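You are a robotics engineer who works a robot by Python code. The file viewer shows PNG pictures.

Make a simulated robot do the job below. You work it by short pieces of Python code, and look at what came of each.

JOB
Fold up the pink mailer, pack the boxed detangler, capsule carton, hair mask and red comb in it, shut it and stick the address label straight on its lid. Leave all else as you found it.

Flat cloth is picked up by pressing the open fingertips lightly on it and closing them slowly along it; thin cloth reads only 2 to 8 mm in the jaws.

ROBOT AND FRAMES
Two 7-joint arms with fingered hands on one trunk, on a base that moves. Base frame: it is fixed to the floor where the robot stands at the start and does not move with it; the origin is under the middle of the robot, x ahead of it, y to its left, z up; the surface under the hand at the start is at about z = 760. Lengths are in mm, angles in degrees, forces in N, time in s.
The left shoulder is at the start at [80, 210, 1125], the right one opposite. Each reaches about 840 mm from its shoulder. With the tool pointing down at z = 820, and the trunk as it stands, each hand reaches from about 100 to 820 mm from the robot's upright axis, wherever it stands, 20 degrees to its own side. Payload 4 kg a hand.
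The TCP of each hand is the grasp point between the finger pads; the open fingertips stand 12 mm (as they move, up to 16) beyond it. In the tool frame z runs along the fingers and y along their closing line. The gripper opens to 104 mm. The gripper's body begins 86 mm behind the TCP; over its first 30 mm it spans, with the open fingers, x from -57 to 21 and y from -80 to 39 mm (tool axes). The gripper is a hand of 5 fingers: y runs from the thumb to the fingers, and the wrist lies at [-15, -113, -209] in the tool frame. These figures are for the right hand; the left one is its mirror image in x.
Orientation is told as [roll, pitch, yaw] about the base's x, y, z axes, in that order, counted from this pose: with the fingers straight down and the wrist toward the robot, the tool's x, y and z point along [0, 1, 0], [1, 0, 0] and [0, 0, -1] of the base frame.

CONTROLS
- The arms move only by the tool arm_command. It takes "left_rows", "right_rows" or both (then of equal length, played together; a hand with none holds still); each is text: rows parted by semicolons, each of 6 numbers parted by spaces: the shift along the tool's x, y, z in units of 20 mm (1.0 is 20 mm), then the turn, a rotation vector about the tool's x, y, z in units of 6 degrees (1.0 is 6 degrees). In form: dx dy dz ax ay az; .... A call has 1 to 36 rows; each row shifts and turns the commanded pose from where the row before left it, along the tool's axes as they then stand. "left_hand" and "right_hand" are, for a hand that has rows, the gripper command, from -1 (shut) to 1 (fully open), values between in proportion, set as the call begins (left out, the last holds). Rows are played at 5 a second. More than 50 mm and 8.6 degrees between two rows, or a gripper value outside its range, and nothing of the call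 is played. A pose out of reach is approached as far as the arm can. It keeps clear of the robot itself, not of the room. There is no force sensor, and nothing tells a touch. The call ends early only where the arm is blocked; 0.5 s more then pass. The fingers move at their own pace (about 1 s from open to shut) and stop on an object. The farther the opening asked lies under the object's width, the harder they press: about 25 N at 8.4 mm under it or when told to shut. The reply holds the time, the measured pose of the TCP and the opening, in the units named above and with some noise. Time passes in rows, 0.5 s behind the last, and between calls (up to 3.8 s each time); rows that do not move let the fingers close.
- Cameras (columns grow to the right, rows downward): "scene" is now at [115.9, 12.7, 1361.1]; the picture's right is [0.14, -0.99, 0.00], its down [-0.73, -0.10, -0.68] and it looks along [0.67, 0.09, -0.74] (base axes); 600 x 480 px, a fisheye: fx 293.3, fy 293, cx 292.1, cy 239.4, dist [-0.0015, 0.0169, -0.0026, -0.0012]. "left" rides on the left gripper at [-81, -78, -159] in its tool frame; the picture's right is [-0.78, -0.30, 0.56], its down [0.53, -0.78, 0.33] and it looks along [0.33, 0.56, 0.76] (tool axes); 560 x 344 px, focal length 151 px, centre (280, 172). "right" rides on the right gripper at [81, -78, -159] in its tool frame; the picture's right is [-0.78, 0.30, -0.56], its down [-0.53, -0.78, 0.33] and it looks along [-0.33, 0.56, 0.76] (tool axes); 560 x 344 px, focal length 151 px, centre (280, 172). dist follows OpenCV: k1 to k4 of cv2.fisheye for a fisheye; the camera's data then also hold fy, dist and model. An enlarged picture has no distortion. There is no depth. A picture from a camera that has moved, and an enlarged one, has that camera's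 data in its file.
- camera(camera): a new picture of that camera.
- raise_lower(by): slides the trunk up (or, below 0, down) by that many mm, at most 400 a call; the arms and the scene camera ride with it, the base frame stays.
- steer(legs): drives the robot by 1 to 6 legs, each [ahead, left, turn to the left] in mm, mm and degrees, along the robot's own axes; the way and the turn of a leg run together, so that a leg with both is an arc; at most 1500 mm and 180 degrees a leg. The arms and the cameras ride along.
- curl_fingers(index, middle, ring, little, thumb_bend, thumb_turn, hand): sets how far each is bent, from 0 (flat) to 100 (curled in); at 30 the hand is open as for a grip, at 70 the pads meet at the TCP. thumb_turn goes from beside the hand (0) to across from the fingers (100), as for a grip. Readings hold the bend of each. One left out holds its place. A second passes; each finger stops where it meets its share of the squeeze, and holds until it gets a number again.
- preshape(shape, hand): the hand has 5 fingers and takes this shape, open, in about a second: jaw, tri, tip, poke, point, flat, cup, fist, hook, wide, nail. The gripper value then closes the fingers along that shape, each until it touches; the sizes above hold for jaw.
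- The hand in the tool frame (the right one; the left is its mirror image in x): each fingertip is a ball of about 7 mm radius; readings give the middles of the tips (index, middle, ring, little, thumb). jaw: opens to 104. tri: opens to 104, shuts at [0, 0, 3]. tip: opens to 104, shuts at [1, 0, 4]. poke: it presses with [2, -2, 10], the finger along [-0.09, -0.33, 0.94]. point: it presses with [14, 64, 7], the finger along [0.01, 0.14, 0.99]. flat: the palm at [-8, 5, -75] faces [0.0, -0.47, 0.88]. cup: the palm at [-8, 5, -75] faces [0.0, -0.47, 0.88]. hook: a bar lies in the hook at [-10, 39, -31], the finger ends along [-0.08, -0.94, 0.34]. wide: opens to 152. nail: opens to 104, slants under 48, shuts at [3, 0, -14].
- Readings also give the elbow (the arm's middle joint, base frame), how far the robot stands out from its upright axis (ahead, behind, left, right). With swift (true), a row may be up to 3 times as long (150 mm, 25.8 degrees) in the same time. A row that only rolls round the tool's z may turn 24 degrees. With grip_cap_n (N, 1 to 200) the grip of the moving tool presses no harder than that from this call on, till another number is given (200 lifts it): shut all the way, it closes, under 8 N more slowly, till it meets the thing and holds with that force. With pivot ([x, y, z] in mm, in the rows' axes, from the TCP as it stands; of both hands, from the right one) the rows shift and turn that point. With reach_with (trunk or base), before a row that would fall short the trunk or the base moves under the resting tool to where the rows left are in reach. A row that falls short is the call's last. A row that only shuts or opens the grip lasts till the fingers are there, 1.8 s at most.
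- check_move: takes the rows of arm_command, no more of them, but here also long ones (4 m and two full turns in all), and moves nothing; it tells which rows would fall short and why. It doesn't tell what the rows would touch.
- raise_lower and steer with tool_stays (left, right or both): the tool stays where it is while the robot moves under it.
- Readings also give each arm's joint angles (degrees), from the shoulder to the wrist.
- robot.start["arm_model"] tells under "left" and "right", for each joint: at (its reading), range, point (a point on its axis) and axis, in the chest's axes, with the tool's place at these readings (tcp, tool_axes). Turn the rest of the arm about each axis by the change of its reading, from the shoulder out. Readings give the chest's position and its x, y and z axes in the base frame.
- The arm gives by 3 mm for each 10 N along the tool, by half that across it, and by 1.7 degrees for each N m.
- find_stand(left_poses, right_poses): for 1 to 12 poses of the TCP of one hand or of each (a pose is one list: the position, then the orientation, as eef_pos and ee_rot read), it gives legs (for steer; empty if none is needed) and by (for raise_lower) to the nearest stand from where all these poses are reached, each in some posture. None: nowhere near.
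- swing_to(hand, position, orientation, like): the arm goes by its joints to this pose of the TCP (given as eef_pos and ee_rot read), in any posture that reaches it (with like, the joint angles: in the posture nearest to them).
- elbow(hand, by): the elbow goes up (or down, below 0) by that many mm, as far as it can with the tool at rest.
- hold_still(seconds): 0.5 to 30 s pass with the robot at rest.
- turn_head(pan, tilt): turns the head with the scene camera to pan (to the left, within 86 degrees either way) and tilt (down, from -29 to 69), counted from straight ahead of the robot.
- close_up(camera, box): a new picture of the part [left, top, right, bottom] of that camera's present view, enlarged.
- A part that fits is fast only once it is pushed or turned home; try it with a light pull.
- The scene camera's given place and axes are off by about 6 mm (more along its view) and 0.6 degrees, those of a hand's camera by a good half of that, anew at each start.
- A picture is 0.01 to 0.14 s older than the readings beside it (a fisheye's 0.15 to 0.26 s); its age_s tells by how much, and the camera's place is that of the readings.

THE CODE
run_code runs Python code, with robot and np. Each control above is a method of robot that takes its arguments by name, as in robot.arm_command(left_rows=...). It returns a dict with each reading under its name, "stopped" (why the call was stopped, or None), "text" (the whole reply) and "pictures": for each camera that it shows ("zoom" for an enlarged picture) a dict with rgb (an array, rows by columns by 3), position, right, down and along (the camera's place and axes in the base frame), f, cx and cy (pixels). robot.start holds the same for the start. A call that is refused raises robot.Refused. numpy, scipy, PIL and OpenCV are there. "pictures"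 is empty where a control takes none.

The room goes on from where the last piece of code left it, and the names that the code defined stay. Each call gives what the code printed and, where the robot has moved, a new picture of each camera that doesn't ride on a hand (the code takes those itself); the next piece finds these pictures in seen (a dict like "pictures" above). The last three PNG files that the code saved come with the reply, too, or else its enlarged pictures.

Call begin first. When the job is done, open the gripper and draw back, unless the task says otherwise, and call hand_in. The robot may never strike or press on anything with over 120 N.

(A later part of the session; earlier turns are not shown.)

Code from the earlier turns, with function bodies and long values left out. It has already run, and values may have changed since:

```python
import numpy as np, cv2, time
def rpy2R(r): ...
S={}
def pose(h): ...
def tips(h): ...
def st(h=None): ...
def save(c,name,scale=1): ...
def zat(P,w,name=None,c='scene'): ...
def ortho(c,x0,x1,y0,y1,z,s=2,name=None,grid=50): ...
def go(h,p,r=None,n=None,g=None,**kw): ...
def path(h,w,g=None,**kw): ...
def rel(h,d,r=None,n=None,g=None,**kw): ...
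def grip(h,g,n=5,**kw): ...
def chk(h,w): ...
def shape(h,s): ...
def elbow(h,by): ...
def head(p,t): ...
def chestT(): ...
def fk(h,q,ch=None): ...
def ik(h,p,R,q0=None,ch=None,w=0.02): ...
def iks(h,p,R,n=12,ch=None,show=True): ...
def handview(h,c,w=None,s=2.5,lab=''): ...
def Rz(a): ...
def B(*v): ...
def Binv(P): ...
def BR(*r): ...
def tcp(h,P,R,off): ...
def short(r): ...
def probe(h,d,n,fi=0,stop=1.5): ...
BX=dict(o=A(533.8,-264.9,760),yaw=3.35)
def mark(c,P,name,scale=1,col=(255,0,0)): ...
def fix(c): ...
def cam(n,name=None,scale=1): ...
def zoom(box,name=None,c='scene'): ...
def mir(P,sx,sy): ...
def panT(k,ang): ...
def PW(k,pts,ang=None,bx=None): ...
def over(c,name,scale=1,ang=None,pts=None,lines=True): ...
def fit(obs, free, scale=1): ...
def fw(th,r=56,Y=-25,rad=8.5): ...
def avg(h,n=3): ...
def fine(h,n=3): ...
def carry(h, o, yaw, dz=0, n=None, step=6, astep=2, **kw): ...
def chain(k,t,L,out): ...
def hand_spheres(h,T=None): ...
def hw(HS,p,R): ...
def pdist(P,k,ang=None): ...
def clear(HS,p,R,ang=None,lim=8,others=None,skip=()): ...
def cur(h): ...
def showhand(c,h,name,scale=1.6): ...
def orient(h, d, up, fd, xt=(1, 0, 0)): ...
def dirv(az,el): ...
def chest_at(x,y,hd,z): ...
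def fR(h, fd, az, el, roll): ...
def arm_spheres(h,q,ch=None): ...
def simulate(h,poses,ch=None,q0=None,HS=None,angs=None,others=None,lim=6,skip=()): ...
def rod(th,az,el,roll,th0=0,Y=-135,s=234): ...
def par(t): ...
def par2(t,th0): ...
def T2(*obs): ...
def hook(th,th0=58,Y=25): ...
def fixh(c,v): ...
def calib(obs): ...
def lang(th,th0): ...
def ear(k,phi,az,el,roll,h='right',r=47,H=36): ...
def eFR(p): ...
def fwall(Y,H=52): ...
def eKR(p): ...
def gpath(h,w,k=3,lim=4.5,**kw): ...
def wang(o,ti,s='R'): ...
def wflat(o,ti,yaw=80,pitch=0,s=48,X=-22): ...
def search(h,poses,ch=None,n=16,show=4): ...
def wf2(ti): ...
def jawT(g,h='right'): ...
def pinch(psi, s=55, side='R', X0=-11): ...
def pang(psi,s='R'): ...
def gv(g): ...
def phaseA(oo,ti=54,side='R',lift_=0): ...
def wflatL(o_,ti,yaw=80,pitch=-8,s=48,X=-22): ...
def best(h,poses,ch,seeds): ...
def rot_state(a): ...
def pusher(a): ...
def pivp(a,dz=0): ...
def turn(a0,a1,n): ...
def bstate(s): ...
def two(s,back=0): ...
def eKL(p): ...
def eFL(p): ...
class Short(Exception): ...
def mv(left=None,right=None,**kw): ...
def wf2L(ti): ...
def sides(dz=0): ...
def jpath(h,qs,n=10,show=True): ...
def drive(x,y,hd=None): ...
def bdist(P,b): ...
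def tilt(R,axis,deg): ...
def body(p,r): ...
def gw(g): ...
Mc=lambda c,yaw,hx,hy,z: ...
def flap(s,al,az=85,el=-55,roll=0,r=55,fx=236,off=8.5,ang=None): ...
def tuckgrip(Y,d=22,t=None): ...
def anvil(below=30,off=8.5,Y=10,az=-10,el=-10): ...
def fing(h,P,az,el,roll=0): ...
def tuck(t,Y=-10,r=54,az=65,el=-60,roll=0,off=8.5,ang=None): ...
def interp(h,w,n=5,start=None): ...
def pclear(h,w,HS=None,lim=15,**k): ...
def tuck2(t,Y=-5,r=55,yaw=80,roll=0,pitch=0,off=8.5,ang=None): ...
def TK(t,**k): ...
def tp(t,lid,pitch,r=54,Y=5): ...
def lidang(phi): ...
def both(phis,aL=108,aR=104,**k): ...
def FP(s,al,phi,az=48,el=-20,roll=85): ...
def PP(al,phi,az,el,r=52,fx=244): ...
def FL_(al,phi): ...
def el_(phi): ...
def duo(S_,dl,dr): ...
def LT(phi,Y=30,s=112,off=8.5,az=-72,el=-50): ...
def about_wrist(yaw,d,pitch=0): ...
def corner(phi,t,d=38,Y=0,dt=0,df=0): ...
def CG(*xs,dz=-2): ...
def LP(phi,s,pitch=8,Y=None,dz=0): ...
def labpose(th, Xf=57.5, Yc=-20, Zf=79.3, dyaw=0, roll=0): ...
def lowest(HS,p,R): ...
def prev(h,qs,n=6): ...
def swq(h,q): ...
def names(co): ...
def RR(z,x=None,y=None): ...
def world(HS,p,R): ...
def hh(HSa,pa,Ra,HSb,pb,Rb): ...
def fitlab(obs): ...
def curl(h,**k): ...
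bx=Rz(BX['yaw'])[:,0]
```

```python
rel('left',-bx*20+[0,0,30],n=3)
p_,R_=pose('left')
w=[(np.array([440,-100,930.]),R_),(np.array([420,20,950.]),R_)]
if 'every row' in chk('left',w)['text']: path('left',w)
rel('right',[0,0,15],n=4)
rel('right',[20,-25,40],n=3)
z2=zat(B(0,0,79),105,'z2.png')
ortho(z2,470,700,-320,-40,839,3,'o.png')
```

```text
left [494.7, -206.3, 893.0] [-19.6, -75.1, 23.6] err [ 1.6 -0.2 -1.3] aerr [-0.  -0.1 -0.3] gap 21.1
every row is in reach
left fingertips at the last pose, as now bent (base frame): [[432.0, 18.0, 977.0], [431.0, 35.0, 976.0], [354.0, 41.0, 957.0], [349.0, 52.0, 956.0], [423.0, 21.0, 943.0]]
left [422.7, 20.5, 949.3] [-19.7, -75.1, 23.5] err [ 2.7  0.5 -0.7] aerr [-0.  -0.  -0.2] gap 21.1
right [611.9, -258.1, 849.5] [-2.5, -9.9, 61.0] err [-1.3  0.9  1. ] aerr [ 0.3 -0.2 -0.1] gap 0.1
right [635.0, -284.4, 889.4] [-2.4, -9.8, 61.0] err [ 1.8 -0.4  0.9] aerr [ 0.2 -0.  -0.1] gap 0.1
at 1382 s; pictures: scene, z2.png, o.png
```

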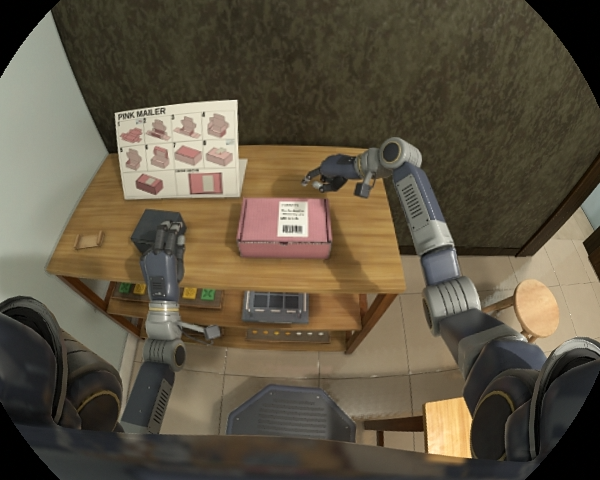

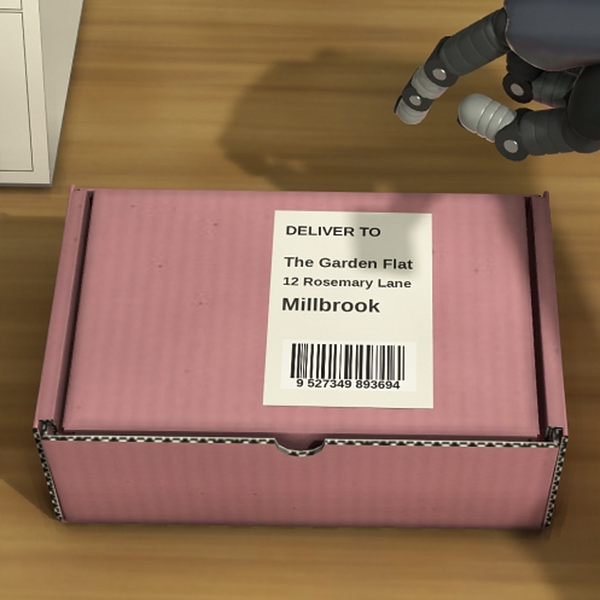

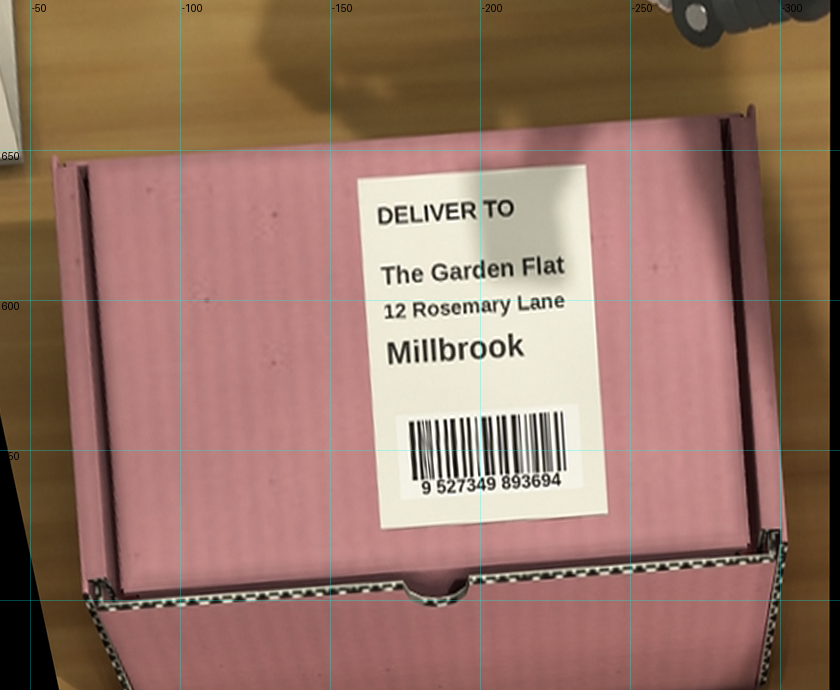

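```python
def press(X,Y,d=4.5,hold=5):
    pf,Rf=fing('right',B(X,Y,86.3),58,-58,0)
    w=[(pf+[0,0,18],Rf),(pf+[0,0,6],Rf)]
    assert 'every row' in robot_chk(w)
    path('right',w)
    go('right',pf+[0,0,-d],Rf,n=5)
    go('right',pf+[0,0,-d],Rf,n=hold)
    print('press',X,Y,Binv(tips('right')[0]).round(1),S['right_bend'][0])
    zz_=zat(B(0,-10,79),100,'zp.png')
    go('right',pf+[0,0,18],Rf,n=4)
import io,contextlib
def robot_chk(w):
    with contextlib.redirect_stdout(io.StringIO()):
        return chk('right',w)['text']
press(0,-21)
z2=zat(B(0,0,79),105,'z2.png')
```

```text
right [568.0, -260.0, 842.3] [-2.6, -9.8, 61.0] err [1.7 2.4 0. ] aerr [ 0.1 -0.2 -0.1] gap 0.1
right [567.4, -261.1, 833.8] [-2.4, -10.0, 61.0] err [1.1 1.3 2. ] aerr [ 0.4 -0.1 -0.1] gap 0.1
right [567.5, -260.9, 833.5] [-2.3, -10.1, 61.1] err [1.2 1.5 1.7] aerr [ 0.5 -0.1  0. ] gap 96.1
press 0 -21 [  1.2 -19.8  84. ] 29.0
right [567.0, -262.2, 853.6] [-2.5, -9.9, 60.9] err [ 0.7  0.2 -0.7] aerr [ 0.3 -0.2 -0.2] gap 0.2
at 1387 s; pictures: scene, zp.png, z2.png
```

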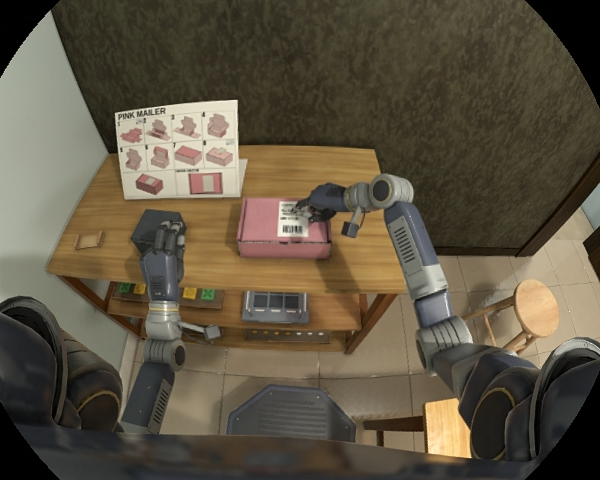

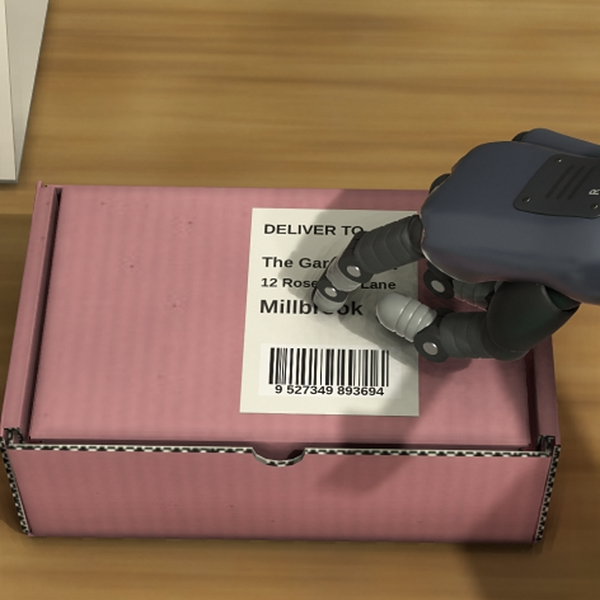

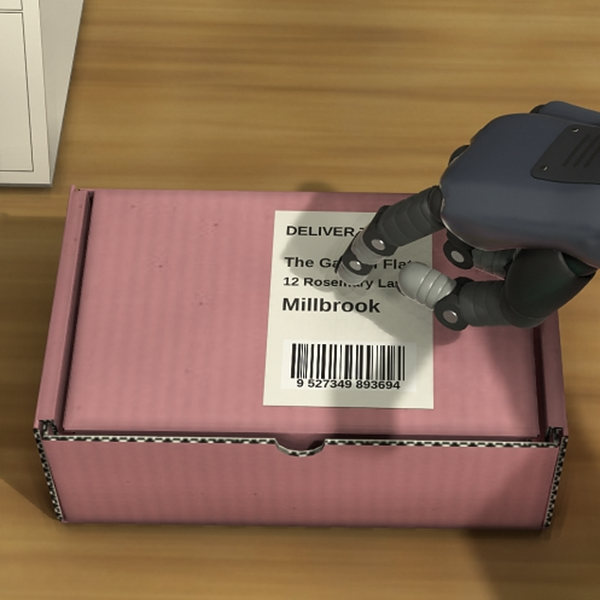

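```python
with contextlib.redirect_stdout(io.StringIO()) as f_:
    for X,Y in [(0,-21),(-24,-21),(-46,-21),(-46,6),(0,6),(46,6),(46,-21),(24,-21),(46,-48),(0,-48),(-46,-48)]:
        press(X,Y,d=7.5,hold=4)
print('\n'.join(l for l in f_.getvalue().split('\n') if l.startswith('press')))
rel('right',[20,-60,50],n=4)
z2=zat(B(0,0,79),105,'z2.png')
ortho(z2,470,700,-320,-40,839,3,'o.png')
```

```text
press 0 -21 [ -1.1 -19.2  82.8] 28.0
press -24 -21 [-22.3 -20.3  83. ] 28.0
press -46 -21 [-44.  -21.5  82.7] 28.0
press -46 6 [-44.4   5.7  81.3] 28.0
press 0 6 [ 3.3  6.8 83.3] 28.0
press 46 6 [49.4  6.6 85.6] 28.0
press 46 -21 [ 50.3 -21.   83.4] 28.0
press 24 -21 [ 29.9 -20.1  84. ] 28.0
press 46 -48 [ 49.9 -45.3  85. ] 28.0
press 0 -48 [  4.4 -46.1  84.1] 29.0
press -46 -48 [-41.7 -46.6  83.8] 28.0
right [544.5, -350.6, 903.3] [-2.5, -9.7, 61.2] err [ 2.1  2.1 -1. ] aerr [ 0.1 -0.1  0.1] gap 96.1
at 1442 s; pictures: scene, zp.png, z2.png, o.png
```

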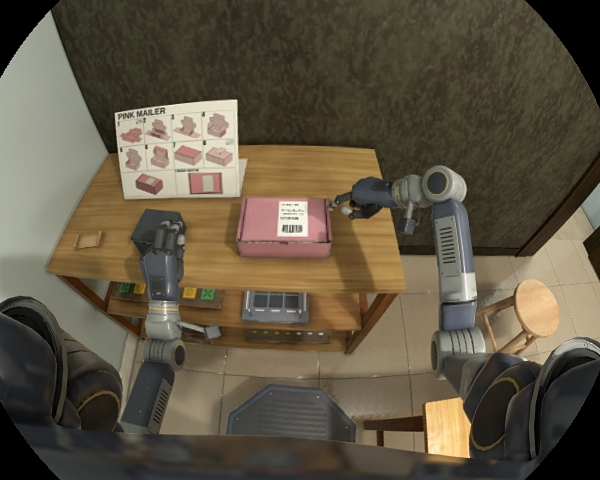

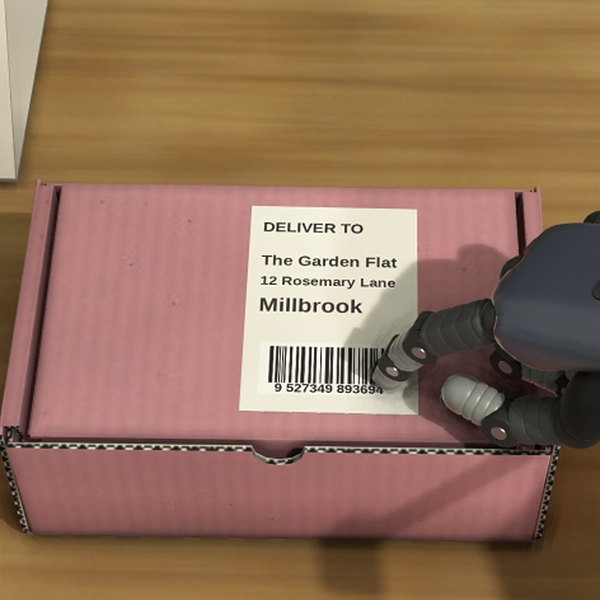

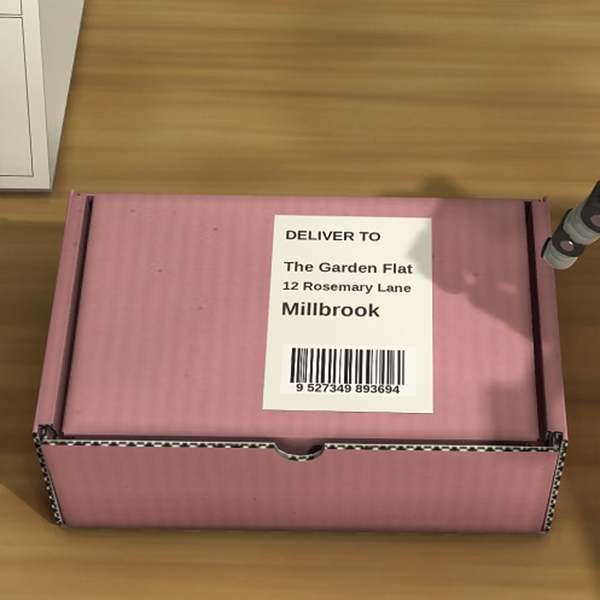

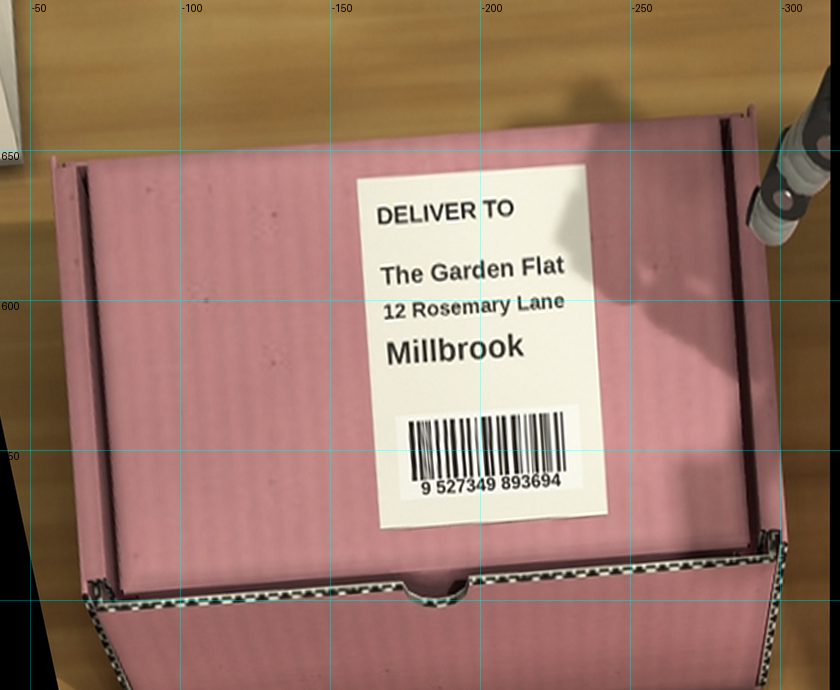

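```python
z2=zat(B(-55,-21,79),40,'z2.png')
z3=zat(B(-10,-20,79),100,'z3.png','right')
z1=zat(B(-10,-20,79),130,'z1.png','left')
```

```text
at 1442 s; pictures: z2.png, z3.png, z1.png
```

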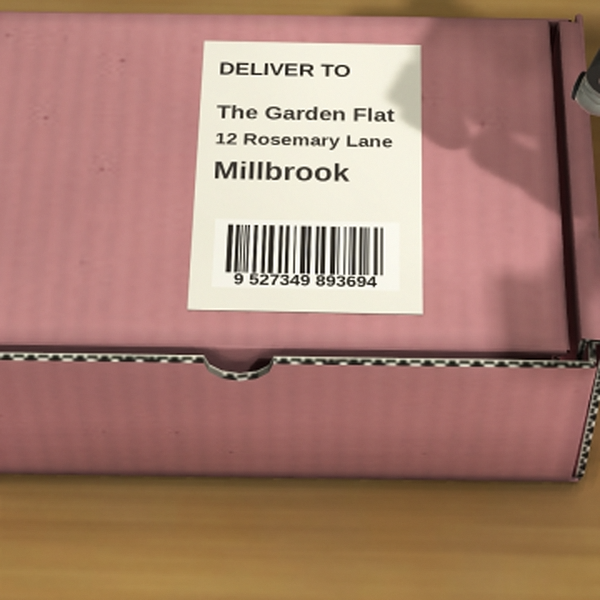

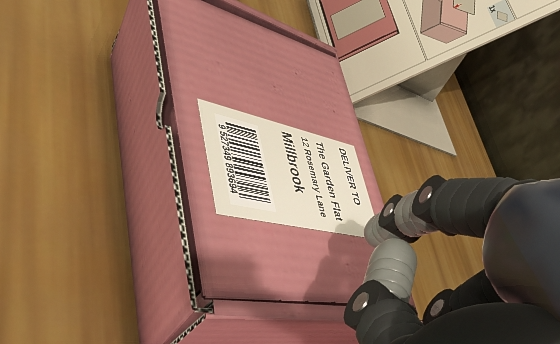

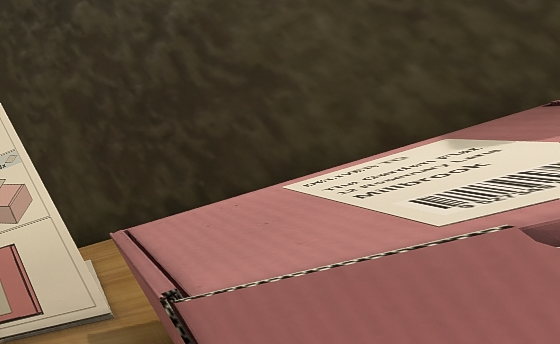

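```python
def stroke(a,b,d=4.0,n=6):
    p0,Rf=fing('right',B(*a,86.3),58,-58,0); p1,_=fing('right',B(*b,86.3),58,-58,0)
    w=[(p0+[0,0,25],Rf),(p0+[0,0,6],Rf)]
    assert 'every row' in robot_chk(w)
    path('right',w)
    go('right',p0+[0,0,-d],Rf,n=4); t0=Binv(tips('right')[0]).round(1)
    go('right',p1+[0,0,-d],Rf,n=n); t1=Binv(tips('right')[0]).round(1)
    go('right',p1+[0,0,25],Rf,n=4)
    print('stroke',t0,t1)
stroke((-30,-15),(-30,-27))
rel('right',[20,-70,50],n=4)
z2=zat(B(0,0,79),105,'z2.png')
ortho(z2,470,700,-320,-40,839,3,'o.png')
```

```text
right [541.7, -255.1, 841.0] [-2.5, -9.6, 61.3] err [ 5.8  3.5 -1.3] aerr [ 0.  -0.   0.2] gap 96.1
right [540.9, -255.3, 832.3] [-2.5, -9.9, 61.3] err [5.  3.3 0. ] aerr [ 0.3 -0.2  0.2] gap 96.1
right [540.5, -267.7, 830.7] [-2.5, -10.0, 61.4] err [ 3.7  2.9 -1.6] aerr [ 0.4 -0.2  0.3] gap 0.0
right [541.1, -267.9, 860.6] [-2.5, -9.6, 61.2] err [ 4.3  2.7 -0.7] aerr [ 0.  -0.   0.1] gap 95.7
stroke [-24.7 -12.5  82.8] [-25.4 -24.1  81.2]
right [561.2, -338.4, 911.6] [-2.4, -9.8, 61.2] err [4.4 2.2 0.3] aerr [ 0.2 -0.   0.1] gap 95.7
at 1449 s; pictures: scene, z2.png, o.png
```

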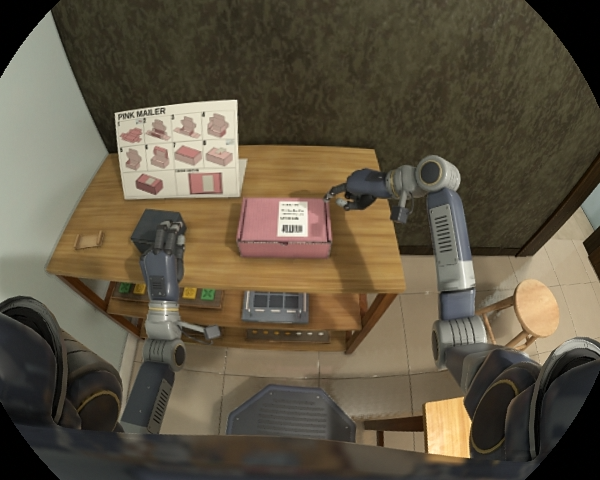

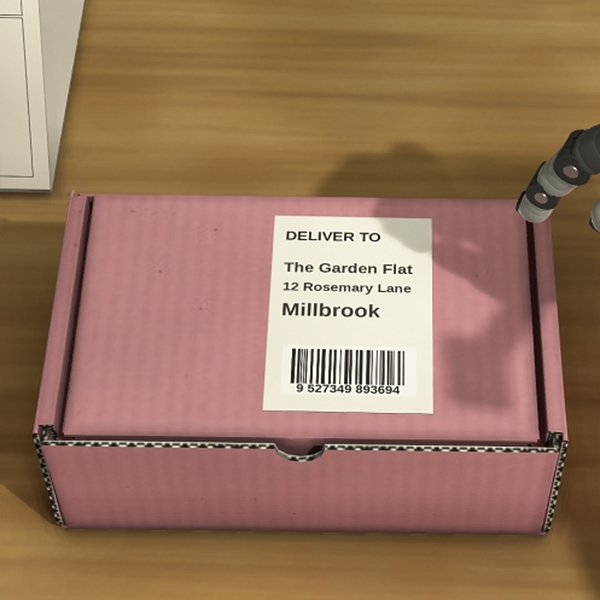

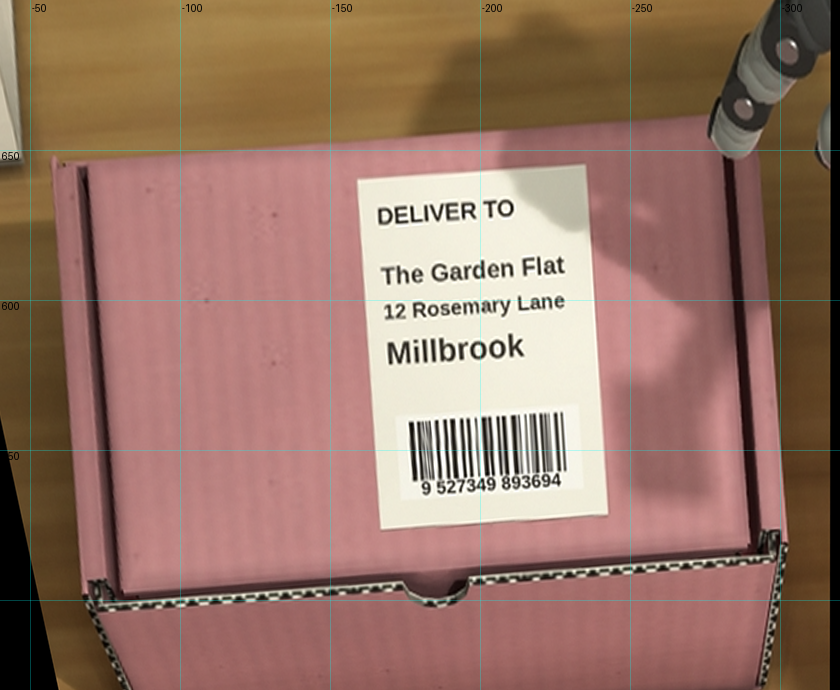

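```python
fine('right')
with contextlib.redirect_stdout(io.StringIO()) as f_:
    press(0,-21,d=10,hold=10)
    for Y in (-21,4,-46):
        stroke((48,Y),(-48,Y),d=5,n=16)
print('\n'.join(l for l in f_.getvalue().split('\n') if l.startswith('press') or l.startswith('stroke')))
rel('right',[0,-90,60],n=4)
z2=zat(B(0,0,79),105,'z2.png')
ortho(z2,470,700,-320,-40,839,3,'o.png')
```

```text
right [556.7, -340.4, 910.7] [-2.5, -9.6, 60.7] err [-0.1  0.2 -0.6] aerr [ 0.  -0.  -0.4] gap 95.7
press 0 -21 [  1.9 -22.5  82.6] 28.0
stroke [ 49.8 -20.4  85.8] [-43.5 -21.1  83.4]
stroke [47.8  4.3 85.5] [-46.3   3.1  83.5]
stroke [ 48.7 -46.   85.3] [-48.5 -47.4  82.9]
right [518.2, -380.6, 922.9] [-2.6, -9.7, 61.1] err [-2.   0.3  1.6] aerr [ 0.  -0.2 -0. ] gap 96.2
at 1482 s; pictures: scene, zp.png, z2.png, o.png
```

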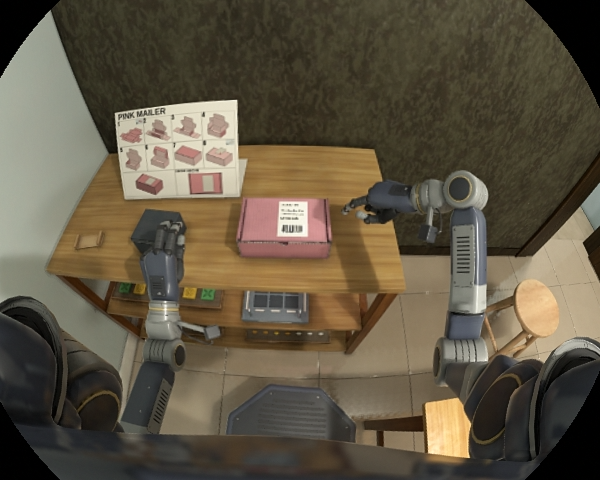

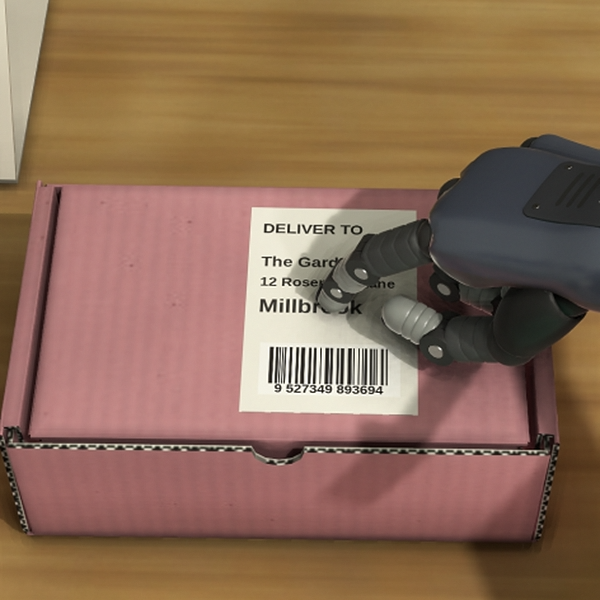

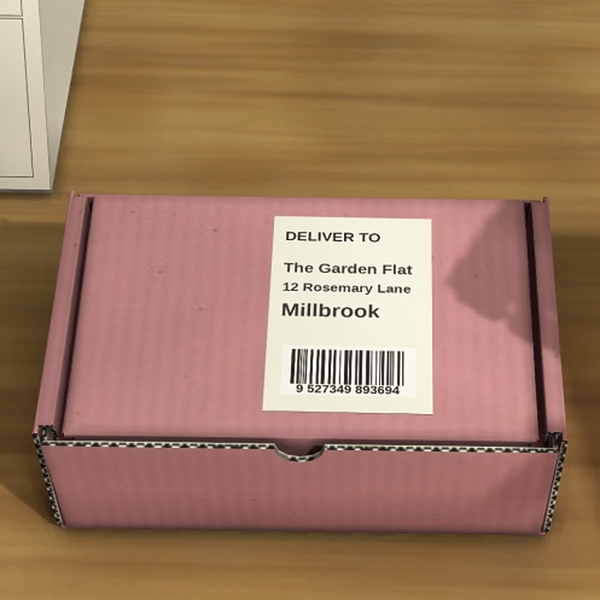

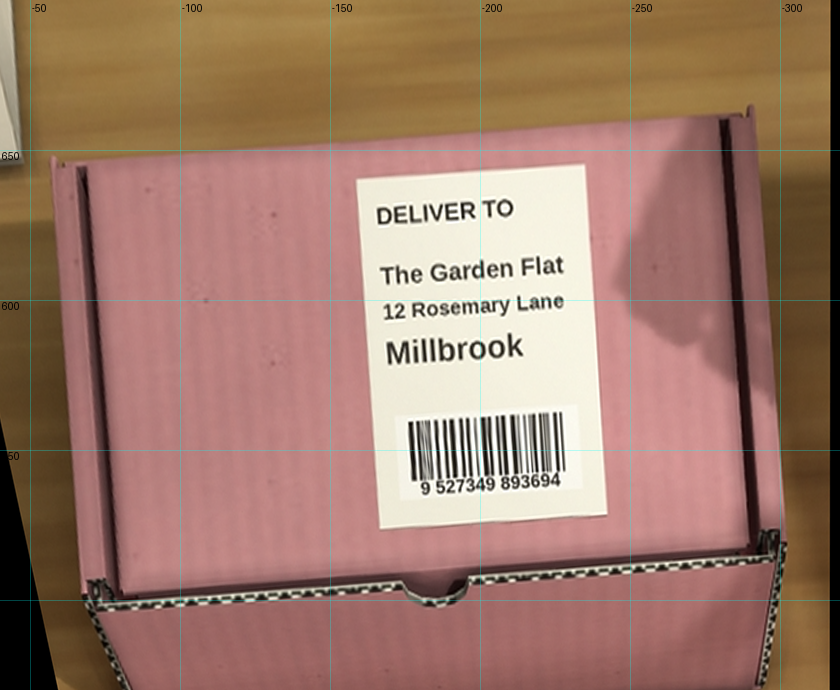

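```python
w=[(np.array([450,-440,960.]),rpy2R([0,-12,40])),(np.array([370,-460,970.]),rpy2R([0,-15,17]))]
if 'every row' in robot_chk(w): path('right',w)
p_,R_=pose('left')
w=[(np.array([380,40,1010.]),R_)]
if 'every row' in chk('left',w)['text']: path('left',w)
shape('right','jaw'); shape('left','jaw')
grip('right',1); grip('left',1)
robot.hold_still(seconds=5)
head(15,52)
st()
cs=cam('scene','s.png',2)
c0=robot.start['pictures']['scene']
save(c0,'s0.png',2)
z2=zat(B(0,0,60),115,'z2.png')
```

```text
right [370.2, -458.3, 970.5] [0.1, -15.3, 16.8] err [0.2 1.7 0.5] aerr [ 0.2 -0.3 -0.2] gap 96.2
every row is in reach
left fingertips at the last pose, as now bent (base frame): [[392.0, 38.0, 1037.0], [391.0, 55.0, 1036.0], [314.0, 61.0, 1017.0], [309.0, 72.0, 1016.0], [382.0, 41.0, 1003.0]]
left [380.0, 40.6, 1009.0] [-20.4, -75.5, 24.3] err [ 0.   0.6 -1. ] aerr [-0.  -0.3 -0.2] gap 21.1
right [369.5, -459.4, 969.9] [0.1, -15.3, 16.9] err [-0.5  0.6 -0.1] aerr [ 0.2 -0.3 -0.1] gap 98.1
left [380.8, 40.8, 1009.5] [-20.4, -75.6, 24.4] err [ 0.8  0.8 -0.5] aerr [ 0.  -0.4 -0.1] gap 98.0
left [380.8, 40.8, 1009.5] [-20.4, -75.6, 24.4] gap 98.0 q [-13.6, -45.6, 20.3, 118.9, 17.5, 37.7, 2.7] elb [-143.5, 11.4, 1002.9]
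right [369.0, -459.4, 969.7] [0.0, -15.3, 16.9] gap 98.1 q [44.7, -1.4, -17.4, 141.1, 33.2, -95.8, -27.2] elb [57.3, -441.7, 898.8]
t 1497.4 stopped None base [-2.2, -244.2, 0.1] chest [-0.3, -243.6, 1200.7]
at 1497 s; pictures: scene, s.png, s0.png, z2.png
```

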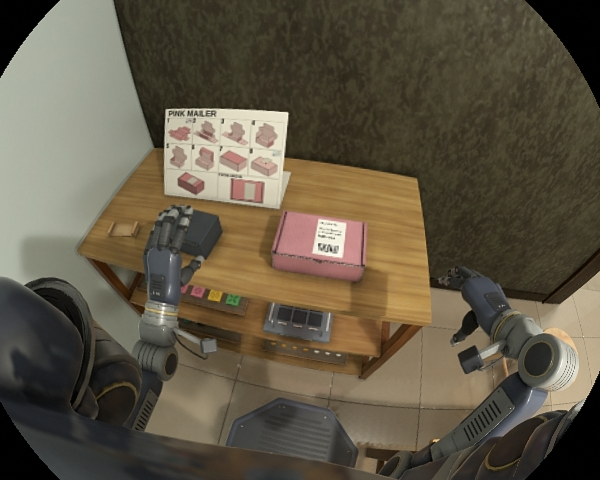

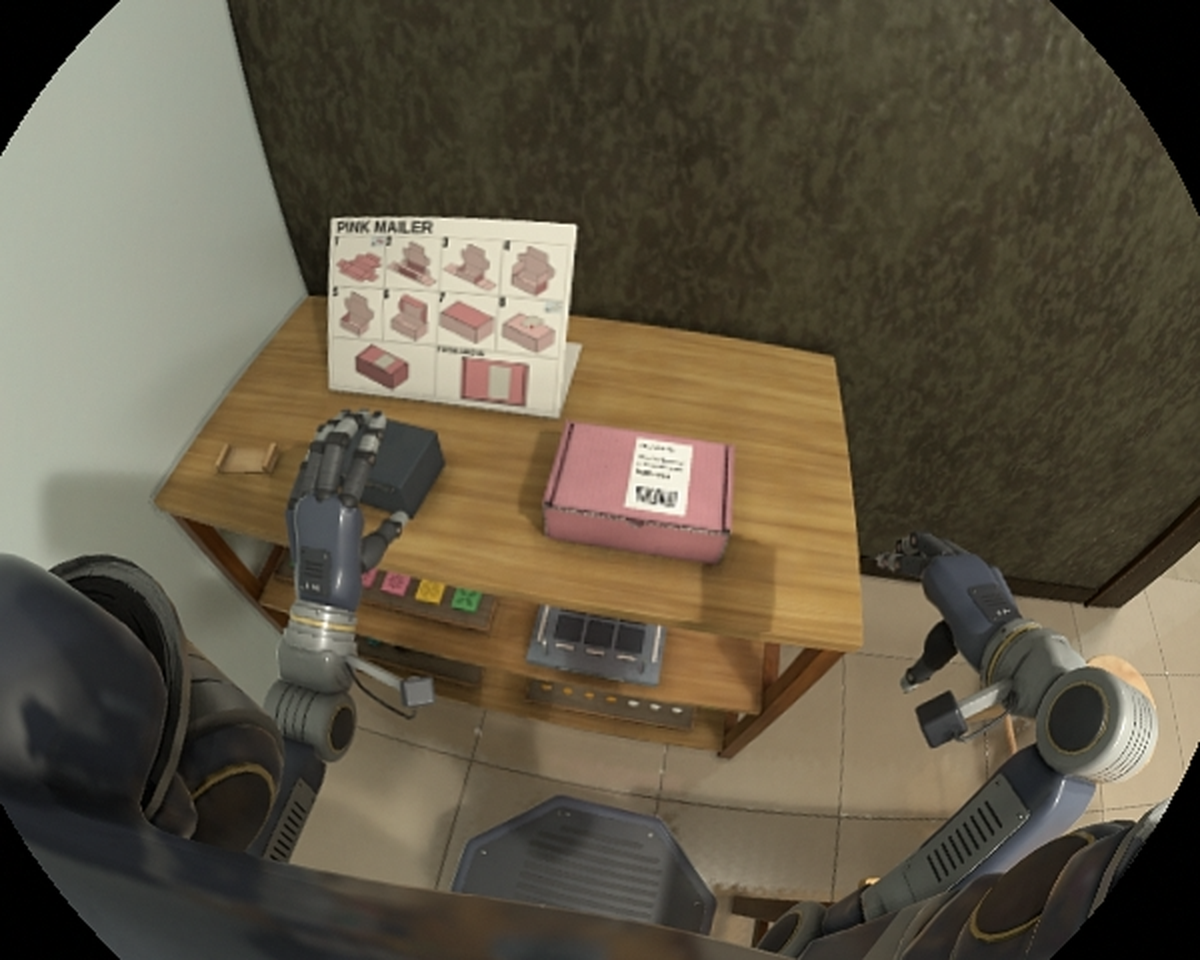

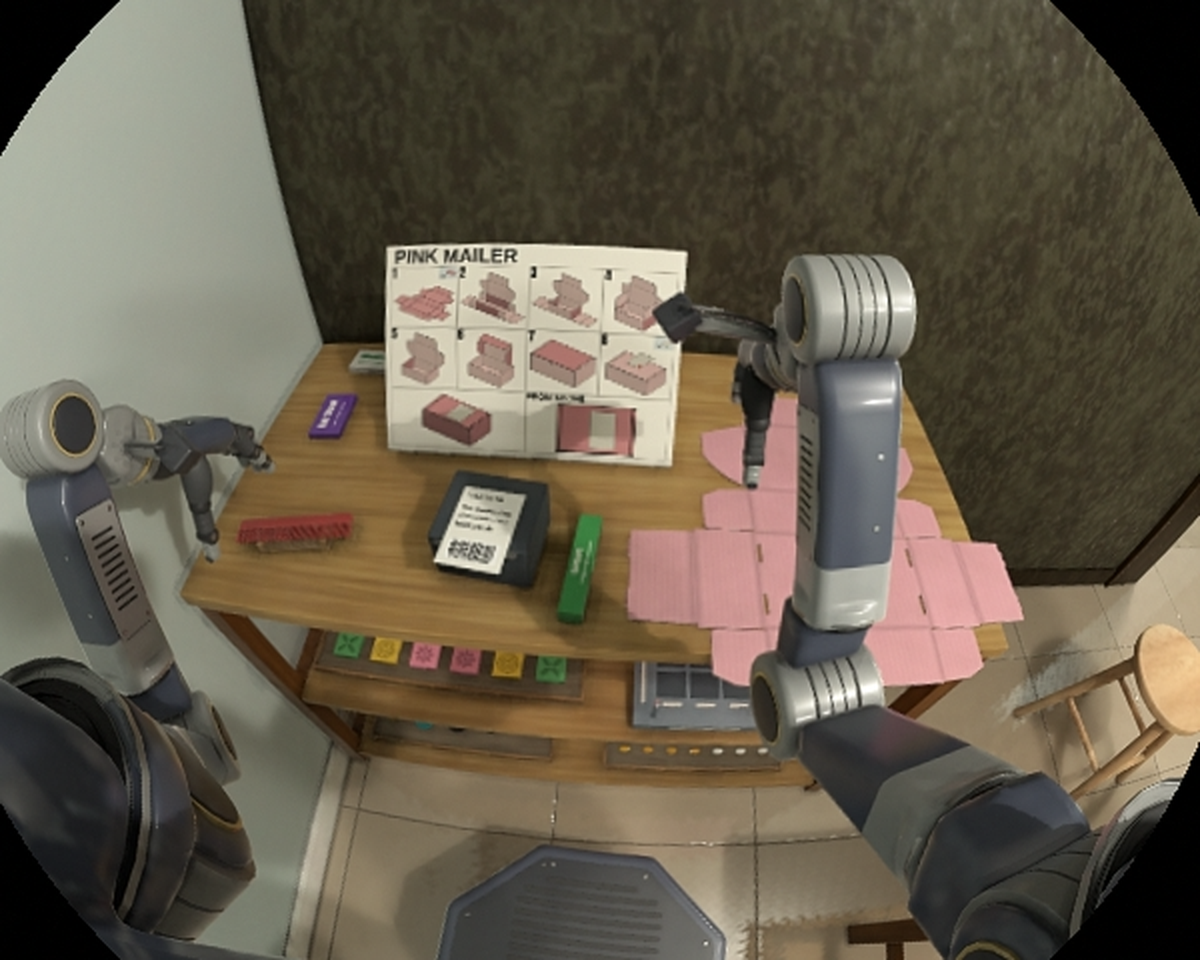

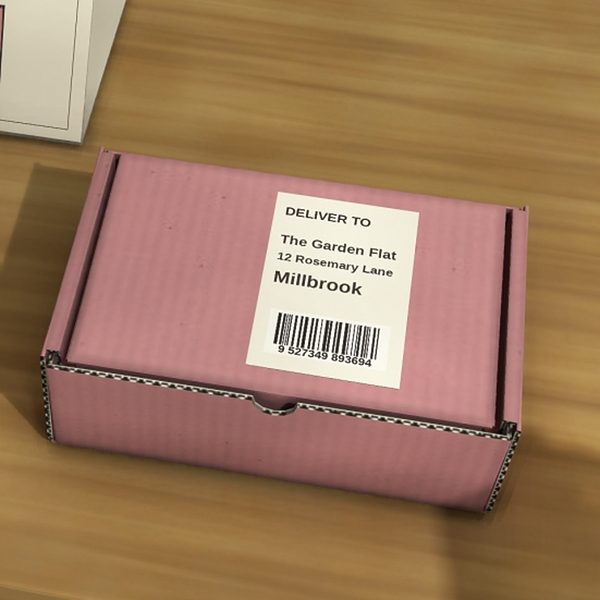

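Request:
hand_in()

```text
Handed in.
```

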